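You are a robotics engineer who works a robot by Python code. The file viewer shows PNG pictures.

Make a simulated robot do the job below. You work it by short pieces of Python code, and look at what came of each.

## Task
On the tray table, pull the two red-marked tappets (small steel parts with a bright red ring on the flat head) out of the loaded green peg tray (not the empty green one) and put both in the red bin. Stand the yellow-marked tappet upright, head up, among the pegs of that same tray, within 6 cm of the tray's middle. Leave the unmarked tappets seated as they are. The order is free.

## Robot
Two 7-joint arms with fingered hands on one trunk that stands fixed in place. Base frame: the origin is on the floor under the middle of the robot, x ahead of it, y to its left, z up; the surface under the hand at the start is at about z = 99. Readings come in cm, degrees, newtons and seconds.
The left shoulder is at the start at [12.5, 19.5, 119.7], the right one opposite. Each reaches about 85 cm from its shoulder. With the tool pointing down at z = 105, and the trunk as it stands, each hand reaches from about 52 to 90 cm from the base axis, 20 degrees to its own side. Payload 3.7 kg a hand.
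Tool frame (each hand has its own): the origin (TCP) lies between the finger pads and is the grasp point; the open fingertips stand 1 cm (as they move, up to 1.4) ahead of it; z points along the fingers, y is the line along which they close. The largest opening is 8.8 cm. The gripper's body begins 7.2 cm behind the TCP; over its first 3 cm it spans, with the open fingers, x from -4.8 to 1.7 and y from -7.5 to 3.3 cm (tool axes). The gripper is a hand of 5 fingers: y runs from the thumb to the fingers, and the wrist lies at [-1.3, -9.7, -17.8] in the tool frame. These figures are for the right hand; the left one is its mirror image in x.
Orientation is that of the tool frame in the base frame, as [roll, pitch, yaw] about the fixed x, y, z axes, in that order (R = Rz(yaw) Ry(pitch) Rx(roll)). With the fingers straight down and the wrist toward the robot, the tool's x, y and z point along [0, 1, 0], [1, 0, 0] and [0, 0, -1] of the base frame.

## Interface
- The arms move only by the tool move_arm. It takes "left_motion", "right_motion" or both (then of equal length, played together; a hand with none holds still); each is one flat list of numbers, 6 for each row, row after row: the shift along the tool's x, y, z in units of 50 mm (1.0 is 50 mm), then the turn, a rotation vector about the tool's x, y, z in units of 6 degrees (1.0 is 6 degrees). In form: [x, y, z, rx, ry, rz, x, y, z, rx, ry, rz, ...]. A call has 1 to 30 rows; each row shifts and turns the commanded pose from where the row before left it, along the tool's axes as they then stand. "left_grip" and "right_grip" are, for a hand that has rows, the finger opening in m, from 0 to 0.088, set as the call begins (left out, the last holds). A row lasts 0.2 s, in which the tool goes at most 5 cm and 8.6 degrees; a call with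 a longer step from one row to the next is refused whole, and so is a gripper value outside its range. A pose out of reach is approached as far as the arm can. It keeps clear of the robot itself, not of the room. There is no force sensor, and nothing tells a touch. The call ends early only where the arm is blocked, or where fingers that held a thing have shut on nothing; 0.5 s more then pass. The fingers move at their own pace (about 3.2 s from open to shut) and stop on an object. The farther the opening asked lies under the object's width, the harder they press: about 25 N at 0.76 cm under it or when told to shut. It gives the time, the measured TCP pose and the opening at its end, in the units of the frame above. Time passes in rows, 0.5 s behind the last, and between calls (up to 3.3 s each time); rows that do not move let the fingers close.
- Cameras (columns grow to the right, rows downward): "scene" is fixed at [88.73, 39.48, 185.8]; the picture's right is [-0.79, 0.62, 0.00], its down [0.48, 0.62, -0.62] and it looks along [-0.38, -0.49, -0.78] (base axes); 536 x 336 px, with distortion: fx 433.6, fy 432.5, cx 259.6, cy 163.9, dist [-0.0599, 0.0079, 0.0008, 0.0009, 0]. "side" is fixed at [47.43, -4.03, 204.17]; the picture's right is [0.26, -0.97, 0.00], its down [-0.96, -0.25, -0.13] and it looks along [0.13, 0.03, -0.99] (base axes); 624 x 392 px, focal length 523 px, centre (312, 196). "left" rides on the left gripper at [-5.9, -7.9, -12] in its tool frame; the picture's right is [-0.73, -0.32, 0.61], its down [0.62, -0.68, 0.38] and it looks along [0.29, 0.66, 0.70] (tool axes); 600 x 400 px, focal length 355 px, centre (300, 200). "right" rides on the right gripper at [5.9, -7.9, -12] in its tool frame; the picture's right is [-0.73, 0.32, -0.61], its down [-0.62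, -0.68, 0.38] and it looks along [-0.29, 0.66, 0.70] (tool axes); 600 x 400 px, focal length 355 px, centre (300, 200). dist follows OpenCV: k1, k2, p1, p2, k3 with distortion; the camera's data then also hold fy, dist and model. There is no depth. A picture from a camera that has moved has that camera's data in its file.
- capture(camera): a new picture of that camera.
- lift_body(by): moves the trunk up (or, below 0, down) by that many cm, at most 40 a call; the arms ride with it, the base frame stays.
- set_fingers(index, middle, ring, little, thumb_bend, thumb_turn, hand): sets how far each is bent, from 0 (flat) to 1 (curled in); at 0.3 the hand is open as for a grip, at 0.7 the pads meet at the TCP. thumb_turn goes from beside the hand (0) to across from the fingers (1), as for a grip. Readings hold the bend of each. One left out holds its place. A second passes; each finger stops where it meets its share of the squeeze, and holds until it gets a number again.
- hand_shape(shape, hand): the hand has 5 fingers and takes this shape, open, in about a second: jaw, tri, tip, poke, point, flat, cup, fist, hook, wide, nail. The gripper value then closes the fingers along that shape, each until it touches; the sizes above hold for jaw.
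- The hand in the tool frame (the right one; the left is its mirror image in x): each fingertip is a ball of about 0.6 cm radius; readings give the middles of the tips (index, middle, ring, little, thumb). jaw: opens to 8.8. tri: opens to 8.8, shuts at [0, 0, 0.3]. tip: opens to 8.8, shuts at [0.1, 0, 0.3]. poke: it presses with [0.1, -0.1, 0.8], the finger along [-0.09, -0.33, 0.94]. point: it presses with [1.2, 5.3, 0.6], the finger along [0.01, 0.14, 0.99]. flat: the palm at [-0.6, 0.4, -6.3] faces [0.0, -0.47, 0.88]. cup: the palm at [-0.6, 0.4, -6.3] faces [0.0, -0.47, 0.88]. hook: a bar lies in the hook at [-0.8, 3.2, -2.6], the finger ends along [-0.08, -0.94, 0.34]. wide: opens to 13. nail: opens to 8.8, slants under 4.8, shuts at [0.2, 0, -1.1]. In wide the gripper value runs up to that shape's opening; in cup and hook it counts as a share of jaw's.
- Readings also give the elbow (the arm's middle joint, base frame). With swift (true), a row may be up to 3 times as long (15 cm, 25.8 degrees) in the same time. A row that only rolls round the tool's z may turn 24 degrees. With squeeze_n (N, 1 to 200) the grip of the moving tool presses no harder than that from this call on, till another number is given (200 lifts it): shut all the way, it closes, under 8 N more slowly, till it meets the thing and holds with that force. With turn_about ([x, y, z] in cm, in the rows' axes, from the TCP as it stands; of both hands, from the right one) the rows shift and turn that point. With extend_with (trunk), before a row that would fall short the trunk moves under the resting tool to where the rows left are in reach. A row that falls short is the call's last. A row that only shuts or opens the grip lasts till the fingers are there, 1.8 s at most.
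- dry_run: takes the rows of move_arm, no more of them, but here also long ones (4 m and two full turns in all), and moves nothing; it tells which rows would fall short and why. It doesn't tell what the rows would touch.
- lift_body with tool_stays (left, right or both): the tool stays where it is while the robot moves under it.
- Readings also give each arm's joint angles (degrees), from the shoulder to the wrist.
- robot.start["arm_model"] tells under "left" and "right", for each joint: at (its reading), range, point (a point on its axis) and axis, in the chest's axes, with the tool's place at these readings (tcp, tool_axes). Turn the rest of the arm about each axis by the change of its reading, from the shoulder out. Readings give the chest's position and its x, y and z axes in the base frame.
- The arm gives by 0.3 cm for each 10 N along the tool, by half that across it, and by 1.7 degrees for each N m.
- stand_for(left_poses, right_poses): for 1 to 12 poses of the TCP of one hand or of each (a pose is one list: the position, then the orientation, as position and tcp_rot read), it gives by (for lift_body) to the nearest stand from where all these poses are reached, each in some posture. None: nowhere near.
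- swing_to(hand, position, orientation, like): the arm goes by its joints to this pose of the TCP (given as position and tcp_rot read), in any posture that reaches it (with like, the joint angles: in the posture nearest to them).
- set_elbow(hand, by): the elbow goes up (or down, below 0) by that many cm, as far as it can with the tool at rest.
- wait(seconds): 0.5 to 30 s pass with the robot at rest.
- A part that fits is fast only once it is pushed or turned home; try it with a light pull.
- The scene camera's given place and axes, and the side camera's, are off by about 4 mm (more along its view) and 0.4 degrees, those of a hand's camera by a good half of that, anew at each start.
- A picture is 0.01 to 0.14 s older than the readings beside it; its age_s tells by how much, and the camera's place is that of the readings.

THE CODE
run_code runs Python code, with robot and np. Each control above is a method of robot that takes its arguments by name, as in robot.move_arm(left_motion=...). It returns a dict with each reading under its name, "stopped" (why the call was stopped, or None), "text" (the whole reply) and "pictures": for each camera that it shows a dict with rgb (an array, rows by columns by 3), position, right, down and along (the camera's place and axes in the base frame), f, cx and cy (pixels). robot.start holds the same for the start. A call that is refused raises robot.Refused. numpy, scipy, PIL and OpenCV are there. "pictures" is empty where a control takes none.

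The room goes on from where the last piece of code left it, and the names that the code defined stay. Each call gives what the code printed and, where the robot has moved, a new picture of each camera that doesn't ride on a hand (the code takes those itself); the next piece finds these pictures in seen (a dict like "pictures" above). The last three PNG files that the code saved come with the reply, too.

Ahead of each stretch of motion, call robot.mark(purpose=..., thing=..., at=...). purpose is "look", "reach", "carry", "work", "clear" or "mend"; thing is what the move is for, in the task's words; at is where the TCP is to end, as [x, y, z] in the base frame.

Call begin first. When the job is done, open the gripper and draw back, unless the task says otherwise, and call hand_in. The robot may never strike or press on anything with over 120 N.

Request:
begin()

```text
The code runs in /workdir/runs/start0.
t: 0.0
left_position: [39.58, 17.16, 137.39]
left_tcp_rot: [-180.0, 0.1, 90.0]
left_finger_gap: 8.75
left_shape: jaw
left_bend: [0.3, 0.3, 0.3, 0.3, 0.3, 0.97]
left_fingertips: [[-0.5, 4.91, 0.25], [0.88, 4.97, 0.33], [2.3, 4.98, 0.01], [3.62, 4.76, -1.55], [0.04, -4.97, 0.08]]
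left_joint angles: [148.2, 50.0, -64.7, 114.9, 108.0, -115.2, 70.0]
left_elbow: [28.46, 43.03, 137.07]
right_position: [54.6, -26.28, 131.14]
right_tcp_rot: [-180.0, 0.0, 90.1]
right_finger_gap: 8.79
right_shape: jaw
right_bend: [0.3, 0.3, 0.3, 0.3, 0.3, 0.97]
right_fingertips: [[0.47, 4.89, 0.18], [-0.89, 5.0, 0.26], [-2.3, 4.94, 0.0], [-3.6, 4.79, -1.51], [0.0, -5.03, 0.07]]
right_joint angles: [113.6, 51.7, -44.9, 103.6, -102.6, 115.1, -137.7]
right_elbow: [34.21, -44.45, 125.46]
trunk travel left (down, up): [-21.7, 19.9]
chest position: [10.49, 0.05, 120.2]
chest axes: [[0.9677, -0.0002, -0.2523], [0.0002, 1.0, 0.0], [0.2523, 0.0, 0.9677]]
at 0 s; pictures: scene, side
```

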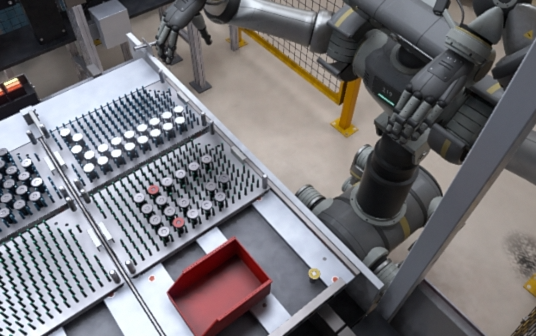

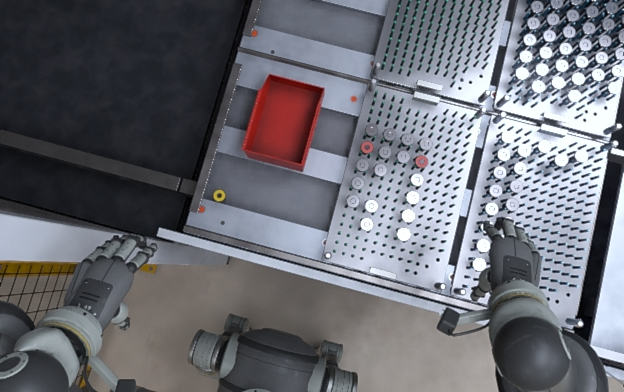

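```python
from PIL import Image
import cv2
print(robot.start.keys())
P=robot.start['pictures']
for k,v in P.items():
    print(k,{a:b for a,b in v.items() if a!='rgb'})
def save(im,name,s=1,box=None):
    im=Image.fromarray(im)
    if box: im=im.crop(box)
    im=im.resize((int(im.width*s),int(im.height*s)),Image.BICUBIC); im.save(name)
save(P['scene']['rgb'],'a.png',4,(60,110,360,336))
save(P['side']['rgb'],'b.png',4,(180,60,520,310))
print(robot.start['arm_model'])
```

```text
dict_keys(['stopped', 'text', 't', 'left_position', 'left_tcp_rot', 'left_finger_gap', 'left_shape', 'left_bend', 'left_fingertips', 'left_joint angles', 'left_elbow', 'right_position', 'right_tcp_rot', 'right_finger_gap', 'right_shape', 'right_bend', 'right_fingertips', 'right_joint angles', 'right_elbow', 'trunk travel left (down, up)', 'chest position', 'chest axes', 'pictures', 'arm_model'])
scene {'position': array([ 88.73,  39.48, 185.8 ]), 'right': array([-0.7864,  0.6178,  0.    ]), 'down': array([ 0.4845,  0.6168, -0.6203]), 'along': array([-0.3832, -0.4878, -0.7843]), 'f': 433.6, 'cx': 259.6, 'cy': 163.9, 'fy': 432.5, 'dist': array([-0.0599,  0.0079,  0.0008,  0.0009,  0.    ]), 'model': 'radial', 'age_s': 0.033}
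right {'position': array([ 46.61, -20.48, 143.16]), 'right': array([ 0.3227, -0.7254,  0.608 ]), 'down': array([-0.6816, -0.6239, -0.3825]), 'along': array([ 0.6567, -0.2909, -0.6958]), 'f': 355.1, 'cx': 300.0, 'cy': 200.0, 'age_s': 0.047}
left {'position': array([ 31.66,  11.25, 149.47]), 'right': array([-0.3246, -0.7262, -0.6059]), 'down': array([-0.6814,  0.6238, -0.3826]), 'along': array([ 0.6559,  0.2887, -0.6974]), 'f': 355.1, 'cx': 300.0, 'cy': 200.0, 'age_s': 0.04}
side {'position': array([ 47.43,  -4.03, 204.17]), 'right': array([ 0.2567, -0.9665,  0.    ]), 'down': array([-0.9578, -0.2544, -0.1341]), 'along': array([ 0.1297,  0.0344, -0.991 ]), 'f': 523.0, 'cx': 312.0, 'cy': 196.0, 'age_s': 0.071}
{'left': {'at': [148.19, 50.01, -64.73, 114.92, 107.97, -115.17, 70.01], 'range': [[-66.0, 170.0], [-23.0, 147.0], [-147.0, 147.0], [2.0, 144.0], [-164.0, 164.0], [-115.0, 115.0], [-172.0, 172.0]], 'point': [[2.0, 12.5, 0.0], [2.0, 19.5, 0.0], [5.38, 27.15, 5.45], [13.28, 43.25, 20.62], [12.82, 36.25, 28.12], [9.89, 18.49, 38.73], [14.2, 18.49, 35.32]], 'axis': [[0.0, -1.0, 0.0], [-0.8498, 0.0, 0.5271], [-0.3388, -0.7661, -0.5461], [0.9409, -0.2744, -0.1987], [0.1406, 0.8499, -0.5079], [-0.5835, -0.3433, -0.736], [-0.7837, 0.0004, 0.6211]], 'slides': [False, False, False, False, False, False, False], 'tcp': [23.74, 17.22, 23.97], 'tool_axes': [[-0.0006, 1.0, -0.0014], [0.9677, 0.0009, 0.2521], [0.2521, -0.0012, -0.9677]]}, 'right': {'at': [113.59, 51.69, -44.89, 103.57, -102.56, 115.08, -137.71], 'range': [[-66.0, 170.0], [-23.0, 147.0], [-147.0, 147.0], [2.0, 144.0], [-164.0, 164.0], [-115.0, 115.0], [-172.0, 172.0]], 'point': [[2.0, -12.5, 0.0], [2.0, -19.5, 0.0], [7.67, -27.33, 2.48], [21.58, -44.3, 10.87], [24.22, -40.29, 19.96], [25.98, -27.56, 36.42], [30.29, -27.56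, 33.01]], 'axis': [[0.0, -1.0, 0.0], [0.4003, 0.0, -0.9164], [0.5681, -0.7847, 0.2481], [-0.7919, -0.4392, 0.4243], [0.0844, 0.6094, 0.7883], [-0.4182, 0.7398, -0.5271], [0.7834, 0.0, -0.6215]], 'slides': [False, False, False, False, False, False, False], 'tcp': [39.84, -26.3, 21.65], 'tool_axes': [[0.0001, 1.0, 0.0], [0.9678, -0.0001, 0.2516], [0.2516, 0.0, -0.9678]]}}
at 0 s; pictures: a.png, b.png
```

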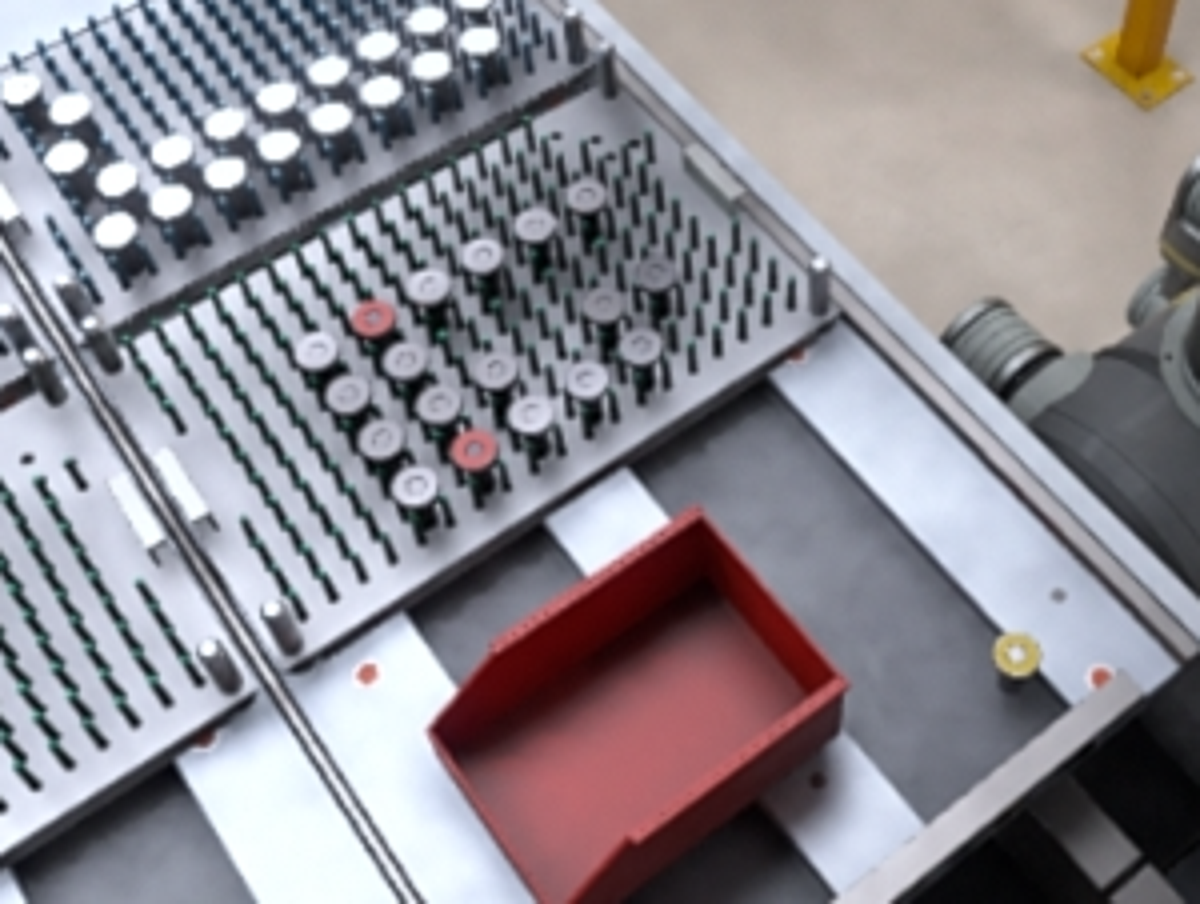

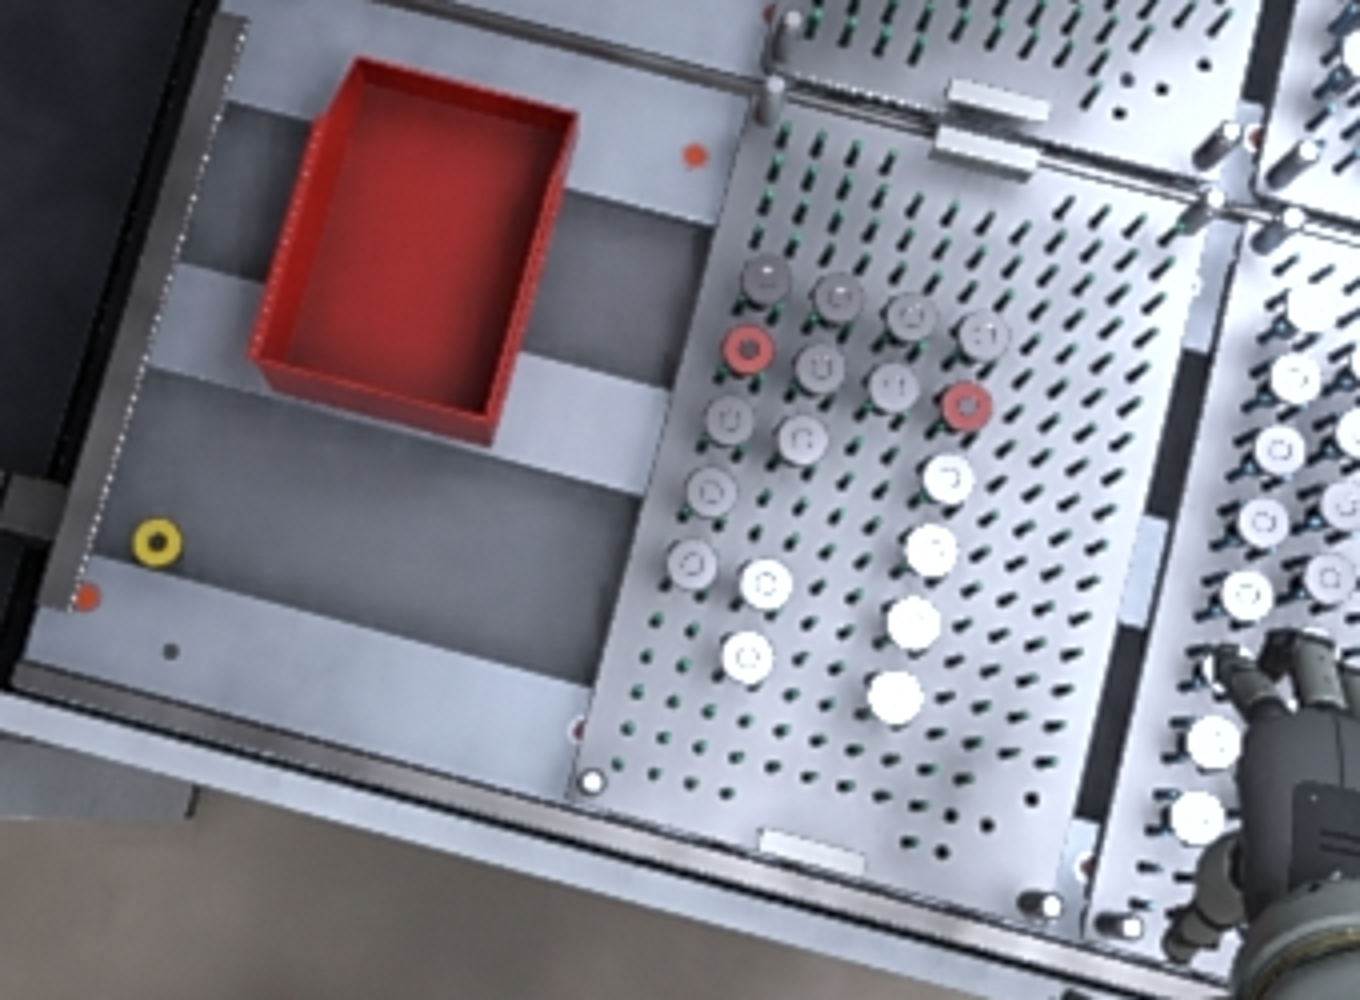

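```python
def ray(c,u,v):
    if 'dist' in c:
        K=np.array([[c['f'],0,c['cx']],[0,c['fy'],c['cy']],[0,0,1]])
        x,y=cv2.undistortPoints(np.array([[[u,v]]],float),K,np.array(c['dist'],float))[0,0]
    else: x,y=(u-c['cx'])/c['f'],(v-c['cy'])/c['f']
    d=np.array(c['right'])*x+np.array(c['down'])*y+np.array(c['along'])
    return np.array(c['position'],float),d/np.linalg.norm(d)
def proj(c,p):
    p=np.atleast_2d(np.array(p,float))-c['position']
    q=np.stack([p@c['right'],p@c['down'],p@c['along']],1)
    if 'dist' in c:
        K=np.array([[c['f'],0,c['cx']],[0,c['fy'],c['cy']],[0,0,1]])
        return cv2.projectPoints(q,np.zeros(3),np.zeros(3),K,np.array(c['dist'],float))[0][:,0]
    return q[:,:2]/q[:,2:]*c['f']+[c['cx'],c['cy']]
def tri(*rs):
    A=np.zeros((3,3));b=np.zeros(3)
    for o,d in rs:
        M=np.eye(3)-np.outer(d,d);A+=M;b+=M@o
    p=np.linalg.solve(A,b)
    return p,[round(float(np.linalg.norm(np.cross(p-o,d))),2) for o,d in rs]
def onz(c,u,v,z):
    o,d=ray(c,u,v);return o+d*(z-o[2])/d[2]
np.set_printoptions(precision=2,suppress=True,linewidth=150)
A=lambda x,y:(60+x/4-.5,110+y/4-.5)
B=lambda x,y:(180+x/4-.5,60+y/4-.5)
pairs={'red1':((474,450),(748,350)),'red2':((373,318),(967,406)),'yel':((1017,654),(157,542)),
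'g00':((415,486),(766,277)),'g03':((316,351),(984,335)),'g53':((585,195),(895,696)),'g40':((640,346),(693,563)),'g51':((656,272),(747,657)),
'dot1':((367,673),(694,156)),'dot2':((1100,678),(87,598)),'hole':((1058,595),(171,651)),
'post1':((820,265),(591,782)),'post2':((275,609),(774,85)),'post3':((606,52),(1050,906)),'post4':((90,324),(1214,201)),
'bin1':((697,508),(493,418)),'bin2':((848,683),(250,354)),'bin3':((431,731),(577,113)),
'trayc1':((842,316),(568,797)),'trayc2':((283,668),(757,100))}
pts={}
for k,(a,b) in pairs.items():
    p,e=tri(ray(P['scene'],*A(*a)),ray(P['side'],*B(*b)));pts[k]=p;print(k,p,e)
save(P['left']['rgb'],'a.png',2);save(P['right']['rgb'],'b.png',2)
```

```text
red1 [ 72.69  -8.6  105.22] [0.44, 0.44]
red2 [ 72.69 -19.45 105.38] [0.45, 0.45]
yel [ 56.52  17.09 102.02] [0.34, 0.34]
g00 [ 76.37  -8.54 105.41] [0.42, 0.42]
g03 [ 76.34 -19.45 105.35] [0.47, 0.47]
g53 [ 58.23 -19.37 105.55] [0.48, 0.48]
g40 [ 61.87  -8.57 105.39] [0.4, 0.4]
g51 [ 58.2  -12.16 105.47] [0.43, 0.43]
dot1 [83.27 -3.65 99.88] [0.46, 0.46]
dot2 [53.09 20.17 99.65] [0.36, 0.36]
hole [51.61 15.34 99.79] [0.35, 0.35]
post1 [ 50.6   -6.52 105.82] [0.44, 0.44]
post2 [ 85.67  -6.52 105.85] [0.37, 0.37]
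post3 [ 50.54 -28.64 105.31] [0.41, 0.41]
post4 [ 85.67 -28.71 105.73] [0.54, 0.54]
bin1 [ 65.87   2.37 106.97] [0.35, 0.35]
bin2 [ 65.83  14.41 106.86] [0.24, 0.24]
bin3 [ 82.61   2.63 103.37] [0.3, 0.3]
trayc1 [ 49.68  -5.66 100.87] [0.34, 0.34]
trayc2 [ 86.67  -6.05 100.89] [0.48, 0.48]
at 0 s; pictures: a.png, b.png
```

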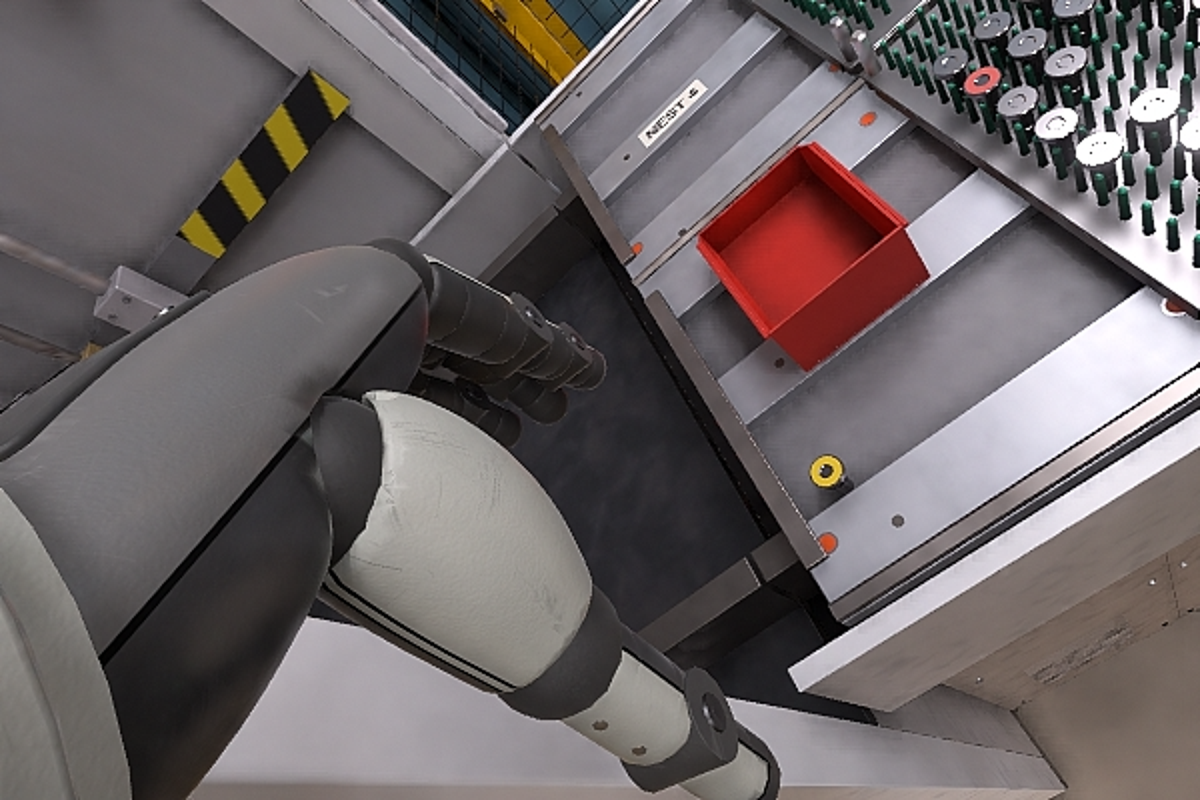

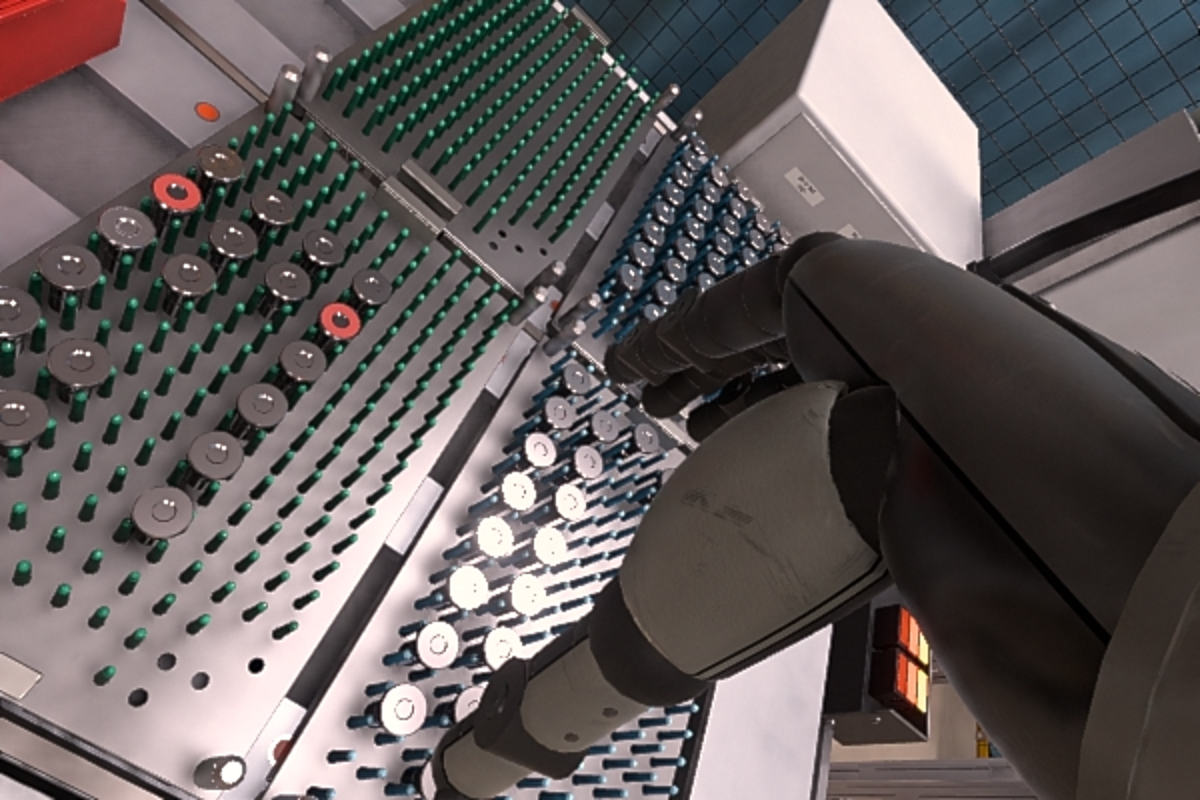

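```python
def avgcap(cam,n=6):
    cs=[robot.capture(camera=cam)['pictures'][cam] for i in range(n)]
    c=dict(cs[0]);c['rgb']=np.clip(np.mean([x['rgb'].astype(float) for x in cs],0),0,255).astype(np.uint8)
    return c
S={k:avgcap(k,4) for k in ['scene','side','left','right']}
for k in S: print(k,S[k]['position'],P[k]['position'])
save(S['left']['rgb'],'a.png',10,(380,200,470,300))
save(S['left']['rgb'],'b.png',7,(410,0,600,170))
save(S['right']['rgb'],'c.png',5,(0,50,260,300))
```

```text
scene [ 88.73  39.48 185.8 ] [ 88.73  39.48 185.8 ]
side [ 47.43  -4.03 204.17] [ 47.43  -4.03 204.17]
left [ 31.66  11.25 149.47] [ 31.66  11.25 149.47]
right [ 46.61 -20.48 143.16] [ 46.61 -20.48 143.16]
at 0 s; pictures: a.png, b.png, c.png
```

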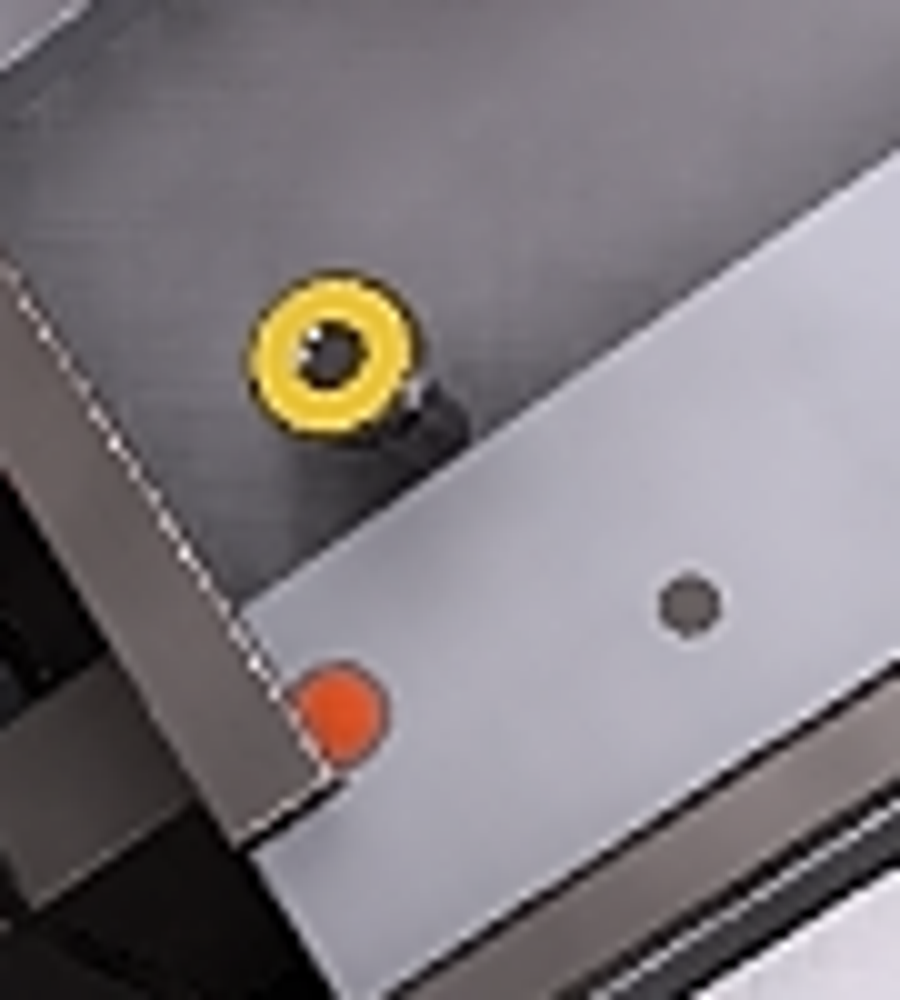

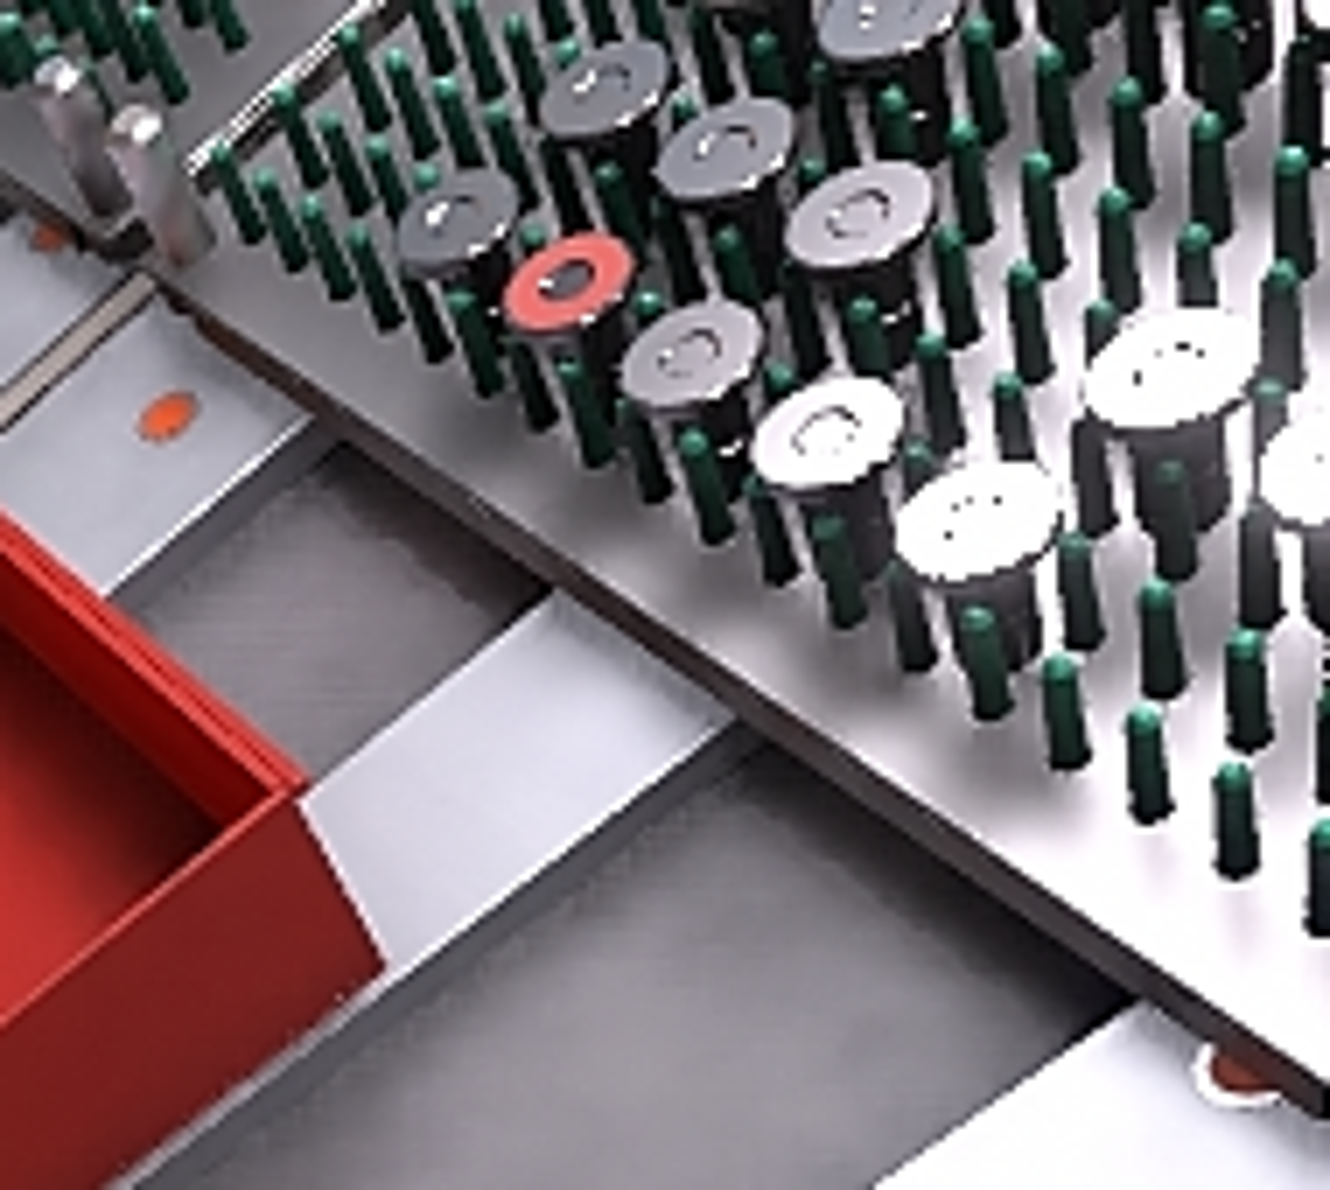

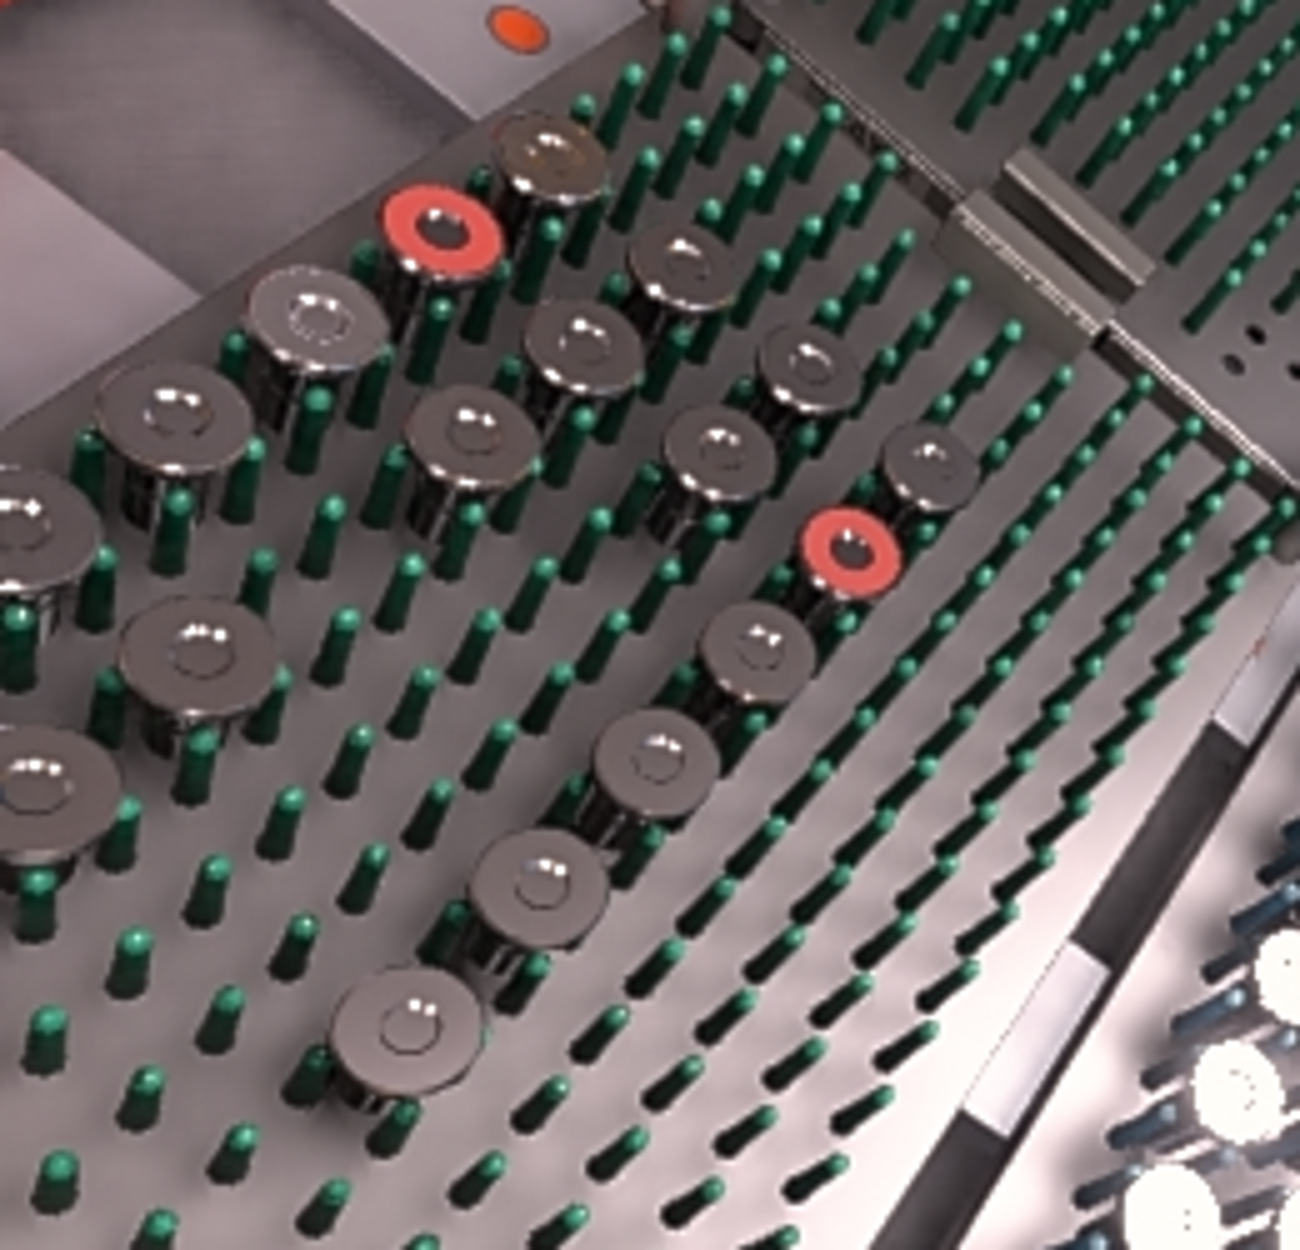

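```python
from scipy.spatial.transform import Rotation as Rot
from scipy.optimize import least_squares
obs={'side':{},'scene':{},'left':{},'right':{}}
def add(cam,x0,y0,s,d):
    for k,(x,y) in d.items(): obs[cam][k]=(x0+x/s,y0+y/s)
add('side',180,60,4,{(0,0):(766,277),(0,1):(838,296),(0,2):(911,316),(0,3):(984,335),(1,0):(748,350),(1,1):(820,367),(1,2):(893,386),(1,3):(967,406),(2,0):(729,420),(2,1):(802,438),(2,3):(949,478),(3,0):(711,492),(3,3):(931,550),(4,0):(693,563),(4,1):(766,584),(4,3):(913,622),(5,1):(747,657),(5,3):(895,696)})
add('scene',60,110,4,{(0,0):(415,486),(0,1):(381,439),(0,2):(348,394),(0,3):(316,351),(1,0):(474,450),(1,1):(438,403),(1,2):(405,360),(1,3):(373,318),(2,0):(531,414),(2,1):(494,370),(2,3):(428,286),(3,0):(586,380),(3,3):(482,255),(4,0):(640,346),(4,1):(603,303),(4,3):(534,225),(5,1):(656,272),(5,3):(585,195)})
add('left',410,0,7,{(0,0):(457,216),(0,1):(604,88),(1,0):(569,281),(1,1):(726,148),(2,0):(692,354),(2,1):(860,213),(3,0):(828,432),(4,0):(979,521),(4,1):(1172,367),'dot1':(168,417)})
add('left',380,200,10,{'yel':(333,355),'dot2':(337,715),'hole':(690,605)})
add('right',0,50,5,{(0,0):(551,157),(0,1):(684,265),(0,2):(810,367),(0,3):(931,465),(1,0):(443,231),(1,1):(584,344),(1,2):(720,451),(1,3):(851,551),(2,0):(318,318),(2,1):(473,435),(2,3):(758,651),(3,0):(175,416),(3,3):(656,762),(4,1):(198,654),(4,3):(540,887),(5,3):(407,1029),'dot1':(518,30)})
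for k in ['yel','dot1','dot2','hole']:
    add('scene',60,110,4,{k:pairs[k][0]});add('side',180,60,4,{k:pairs[k][1]})
# holes in the tray corner
add('side',180,60,4,{'h1':(1032,799),'h2':(987,825),'h3':(942,852),'h4':(950,816)})
add('right',0,0,2,{'h1':(256,665),'h2':(200,681),'h3':(138,698),'h4':(167,662)})
def corr(c,d):
    c=dict(c);M=np.array([c['right'],c['down'],c['along']]).T
    c['position']=np.array(c['position'])+M@d[:3]
    M=M@Rot.from_rotvec(np.radians(d[3:])).as_matrix()
    c['right'],c['down'],c['along']=M.T
    return c
cams=['side','scene','left','right'];free=['yel','dot1','dot2','hole','h1','h2','h3','h4']
def unpack(x):
    D={k:x[6*i:6*i+6] for i,k in enumerate(cams)}
    g=x[24:29];F={k:x[29+3*i:32+3*i] for i,k in enumerate(free)}
    return D,g,F
def head(g,i,j):
    a=np.radians(g[4]);R=np.array([[np.cos(a),-np.sin(a)],[np.sin(a),np.cos(a)]])
    return np.r_[g[:2]+R@np.array([-i*g[3],-j*g[3]]),g[2]]
sig={'side':[.3,.3,.5,.25,.25,.25],'scene':[.3,.3,.5,.25,.25,.25],'left':[.17,.17,.25,.15,.15,.15],'right':[.17,.17,.25,.15,.15,.15]}
def res(x):
    D,g,F=unpack(x);r=[]
    for k in cams:
        c=corr(S[k],D[k])
        pp=[head(g,*n) if isinstance(n,tuple) else F[n] for n in obs[k]]
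        r+=list(((proj(c,pp)-np.array(list(obs[k].values())))/.3).ravel())
        r+=list(D[k]/sig[k])
    return np.array(r)
x0=np.r_[np.zeros(24),76.35,-8.55,105.4,3.62,0,np.ravel([pts.get(k,[54,-25,101]) for k in free])]
s=least_squares(res,x0);D,g,F=unpack(s.x)
print(np.sqrt(np.mean(s.fun**2)));print(D);print(g);print(F)
C=np.linalg.inv(s.jac.T@s.jac);print(np.sqrt(np.diag(C))[24:32])
CS={k:corr(S[k],D[k]) for k in cams}
```

```text
0.5104311437179267
{'side': array([-0.08, -0.1 , -0.16,  0.11, -0.15,  0.05]), 'scene': array([ 0.28, -0.16,  0.25,  0.02,  0.33, -0.  ]), 'left': array([-0.15, -0.04,  0.3 ,  0.02, -0.16, -0.18]), 'right': array([ 0.07,  0.17,  0.05, -0.2 , -0.18,  0.04])}
[ 75.89  -8.01 106.06   3.6   -0.16]
{'yel': array([ 56.32,  17.48, 102.86]), 'dot1': array([ 82.78,  -3.11, 100.66]), 'dot2': array([ 52.94,  20.6 , 100.61]), 'hole': array([ 51.43,  15.79, 100.62]), 'h1': array([ 55.1 , -26.72, 102.84]), 'h2': array([ 53.37, -25.01, 102.46]), 'h3': array([ 51.58, -23.22, 102.47]), 'h4': array([ 53.39, -23.25, 102.35])}
[0.22 0.14 0.27 0.02 0.1  0.17 0.16 0.29]
at 0 s; pictures: none, as the robot has not moved
```

```python
from PIL import ImageDraw
def overlay(c,name,s,box,items):
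    im=Image.fromarray(c['rgb']).crop(box);im=im.resize((int(im.width*s),int(im.height*s)),Image.BICUBIC);d=ImageDraw.Draw(im)
    for p,col in items:
        uv=(proj(c,p)-box[:2])*s
        if len(uv)==1: x,y=uv[0];d.ellipse([x-2,y-2,x+2,y+2],fill=col)
        else: d.line([tuple(a) for a in uv],fill=col,width=1)
    im.save(name)
def circ(p,r,n=40):
    t=np.linspace(0,2*np.pi,n);return np.array(p)+np.c_[r*np.cos(t),r*np.sin(t),0*t]
def zfit(c,uv,xy):
    o,d=ray(c,*uv);t=(xy-o[:2])@d[:2]/(d[:2]@d[:2]);p=o+t*d;return p[2],np.linalg.norm(p[:2]-xy)
# left cam: pegs on the left row (j=-.25)
for i,tp,bs in [(4.25,(978,615),(992,707)),(4.75,(1059,662),(1069,756)),(5.25,(1144,712),(1150,808)),(5.75,(1233,770),(1237,864))]:
    xy=head(g,i,-.25)[:2]
    print(i,zfit(CS['left'],(410+tp[0]/7,tp[1]/7),xy),zfit(CS['left'],(410+bs[0]/7,bs[1]/7),xy))
seated=[k for k in obs['side'] if isinstance(k,tuple)]
it=[(circ(head(g,*k),1.25),'cyan') for k in seated]
for i in np.arange(-1.75,7,.5):
    for j in np.arange(-.25,5.5,.5):
        p=head(g,i,j);it.append((np.array([[p[0],p[1],102.2],[p[0],p[1],104.8]]),'yellow'))
overlay(CS['right'],'a.png',5,(0,50,260,300),it)
overlay(CS['left'],'b.png',7,(410,0,600,170),it)
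overlay(CS['side'],'c.png',6,(310,70,500,300),it)
for uv in [(568,797),(757,100),(1215,215),(1040,915)]: print(onz(CS['side'],180+uv[0]/4,60+uv[1]/4,102.2))
for k in ['post1','post2','post3','post4','bin1','bin2','bin3']:
    a,b=pairs[k];print(k,tri(ray(CS['scene'],60+a[0]/4,110+a[1]/4),ray(CS['side'],180+b[0]/4,60+b[1]/4)))
```

```text
4.25 (np.float64(105.01599703351155), np.float64(0.010265457935373264)) (np.float64(102.21332861898358), np.float64(0.04642728861263151))
4.75 (np.float64(105.08231205541647), np.float64(0.01817634208950407)) (np.float64(102.2349165714118), np.float64(0.05366176764461253))
5.25 (np.float64(105.14730701016158), np.float64(0.0157410802836839)) (np.float64(102.24582776584509), np.float64(0.0638717694143852))
5.75 (np.float64(105.07441936747513), np.float64(0.005884906658680426)) (np.float64(102.21178672763537), np.float64(0.05515636397096956))
[ 49.5   -5.13 102.2 ]
[ 85.92  -5.49 102.2 ]
[ 85.97 -29.22 102.2 ]
[ 49.86 -28.49 102.2 ]
post1 (array([ 50.37,  -5.95, 106.44]), [0.02, 0.02])
post2 (array([ 85.15,  -5.99, 106.6 ]), [0.08, 0.08])
post3 (array([ 50.24, -27.92, 105.87]), [0.07, 0.07])
post4 (array([ 85.1 , -28.01, 106.37]), [0.03, 0.03])
bin1 (array([ 65.56,   2.87, 107.69]), [0.05, 0.05])
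bin2 (array([ 65.55,  14.81, 107.68]), [0.12, 0.12])
bin3 (array([ 82.13,   3.1 , 104.21]), [0.12, 0.12])
at 0 s; pictures: a.png, b.png, c.png
```

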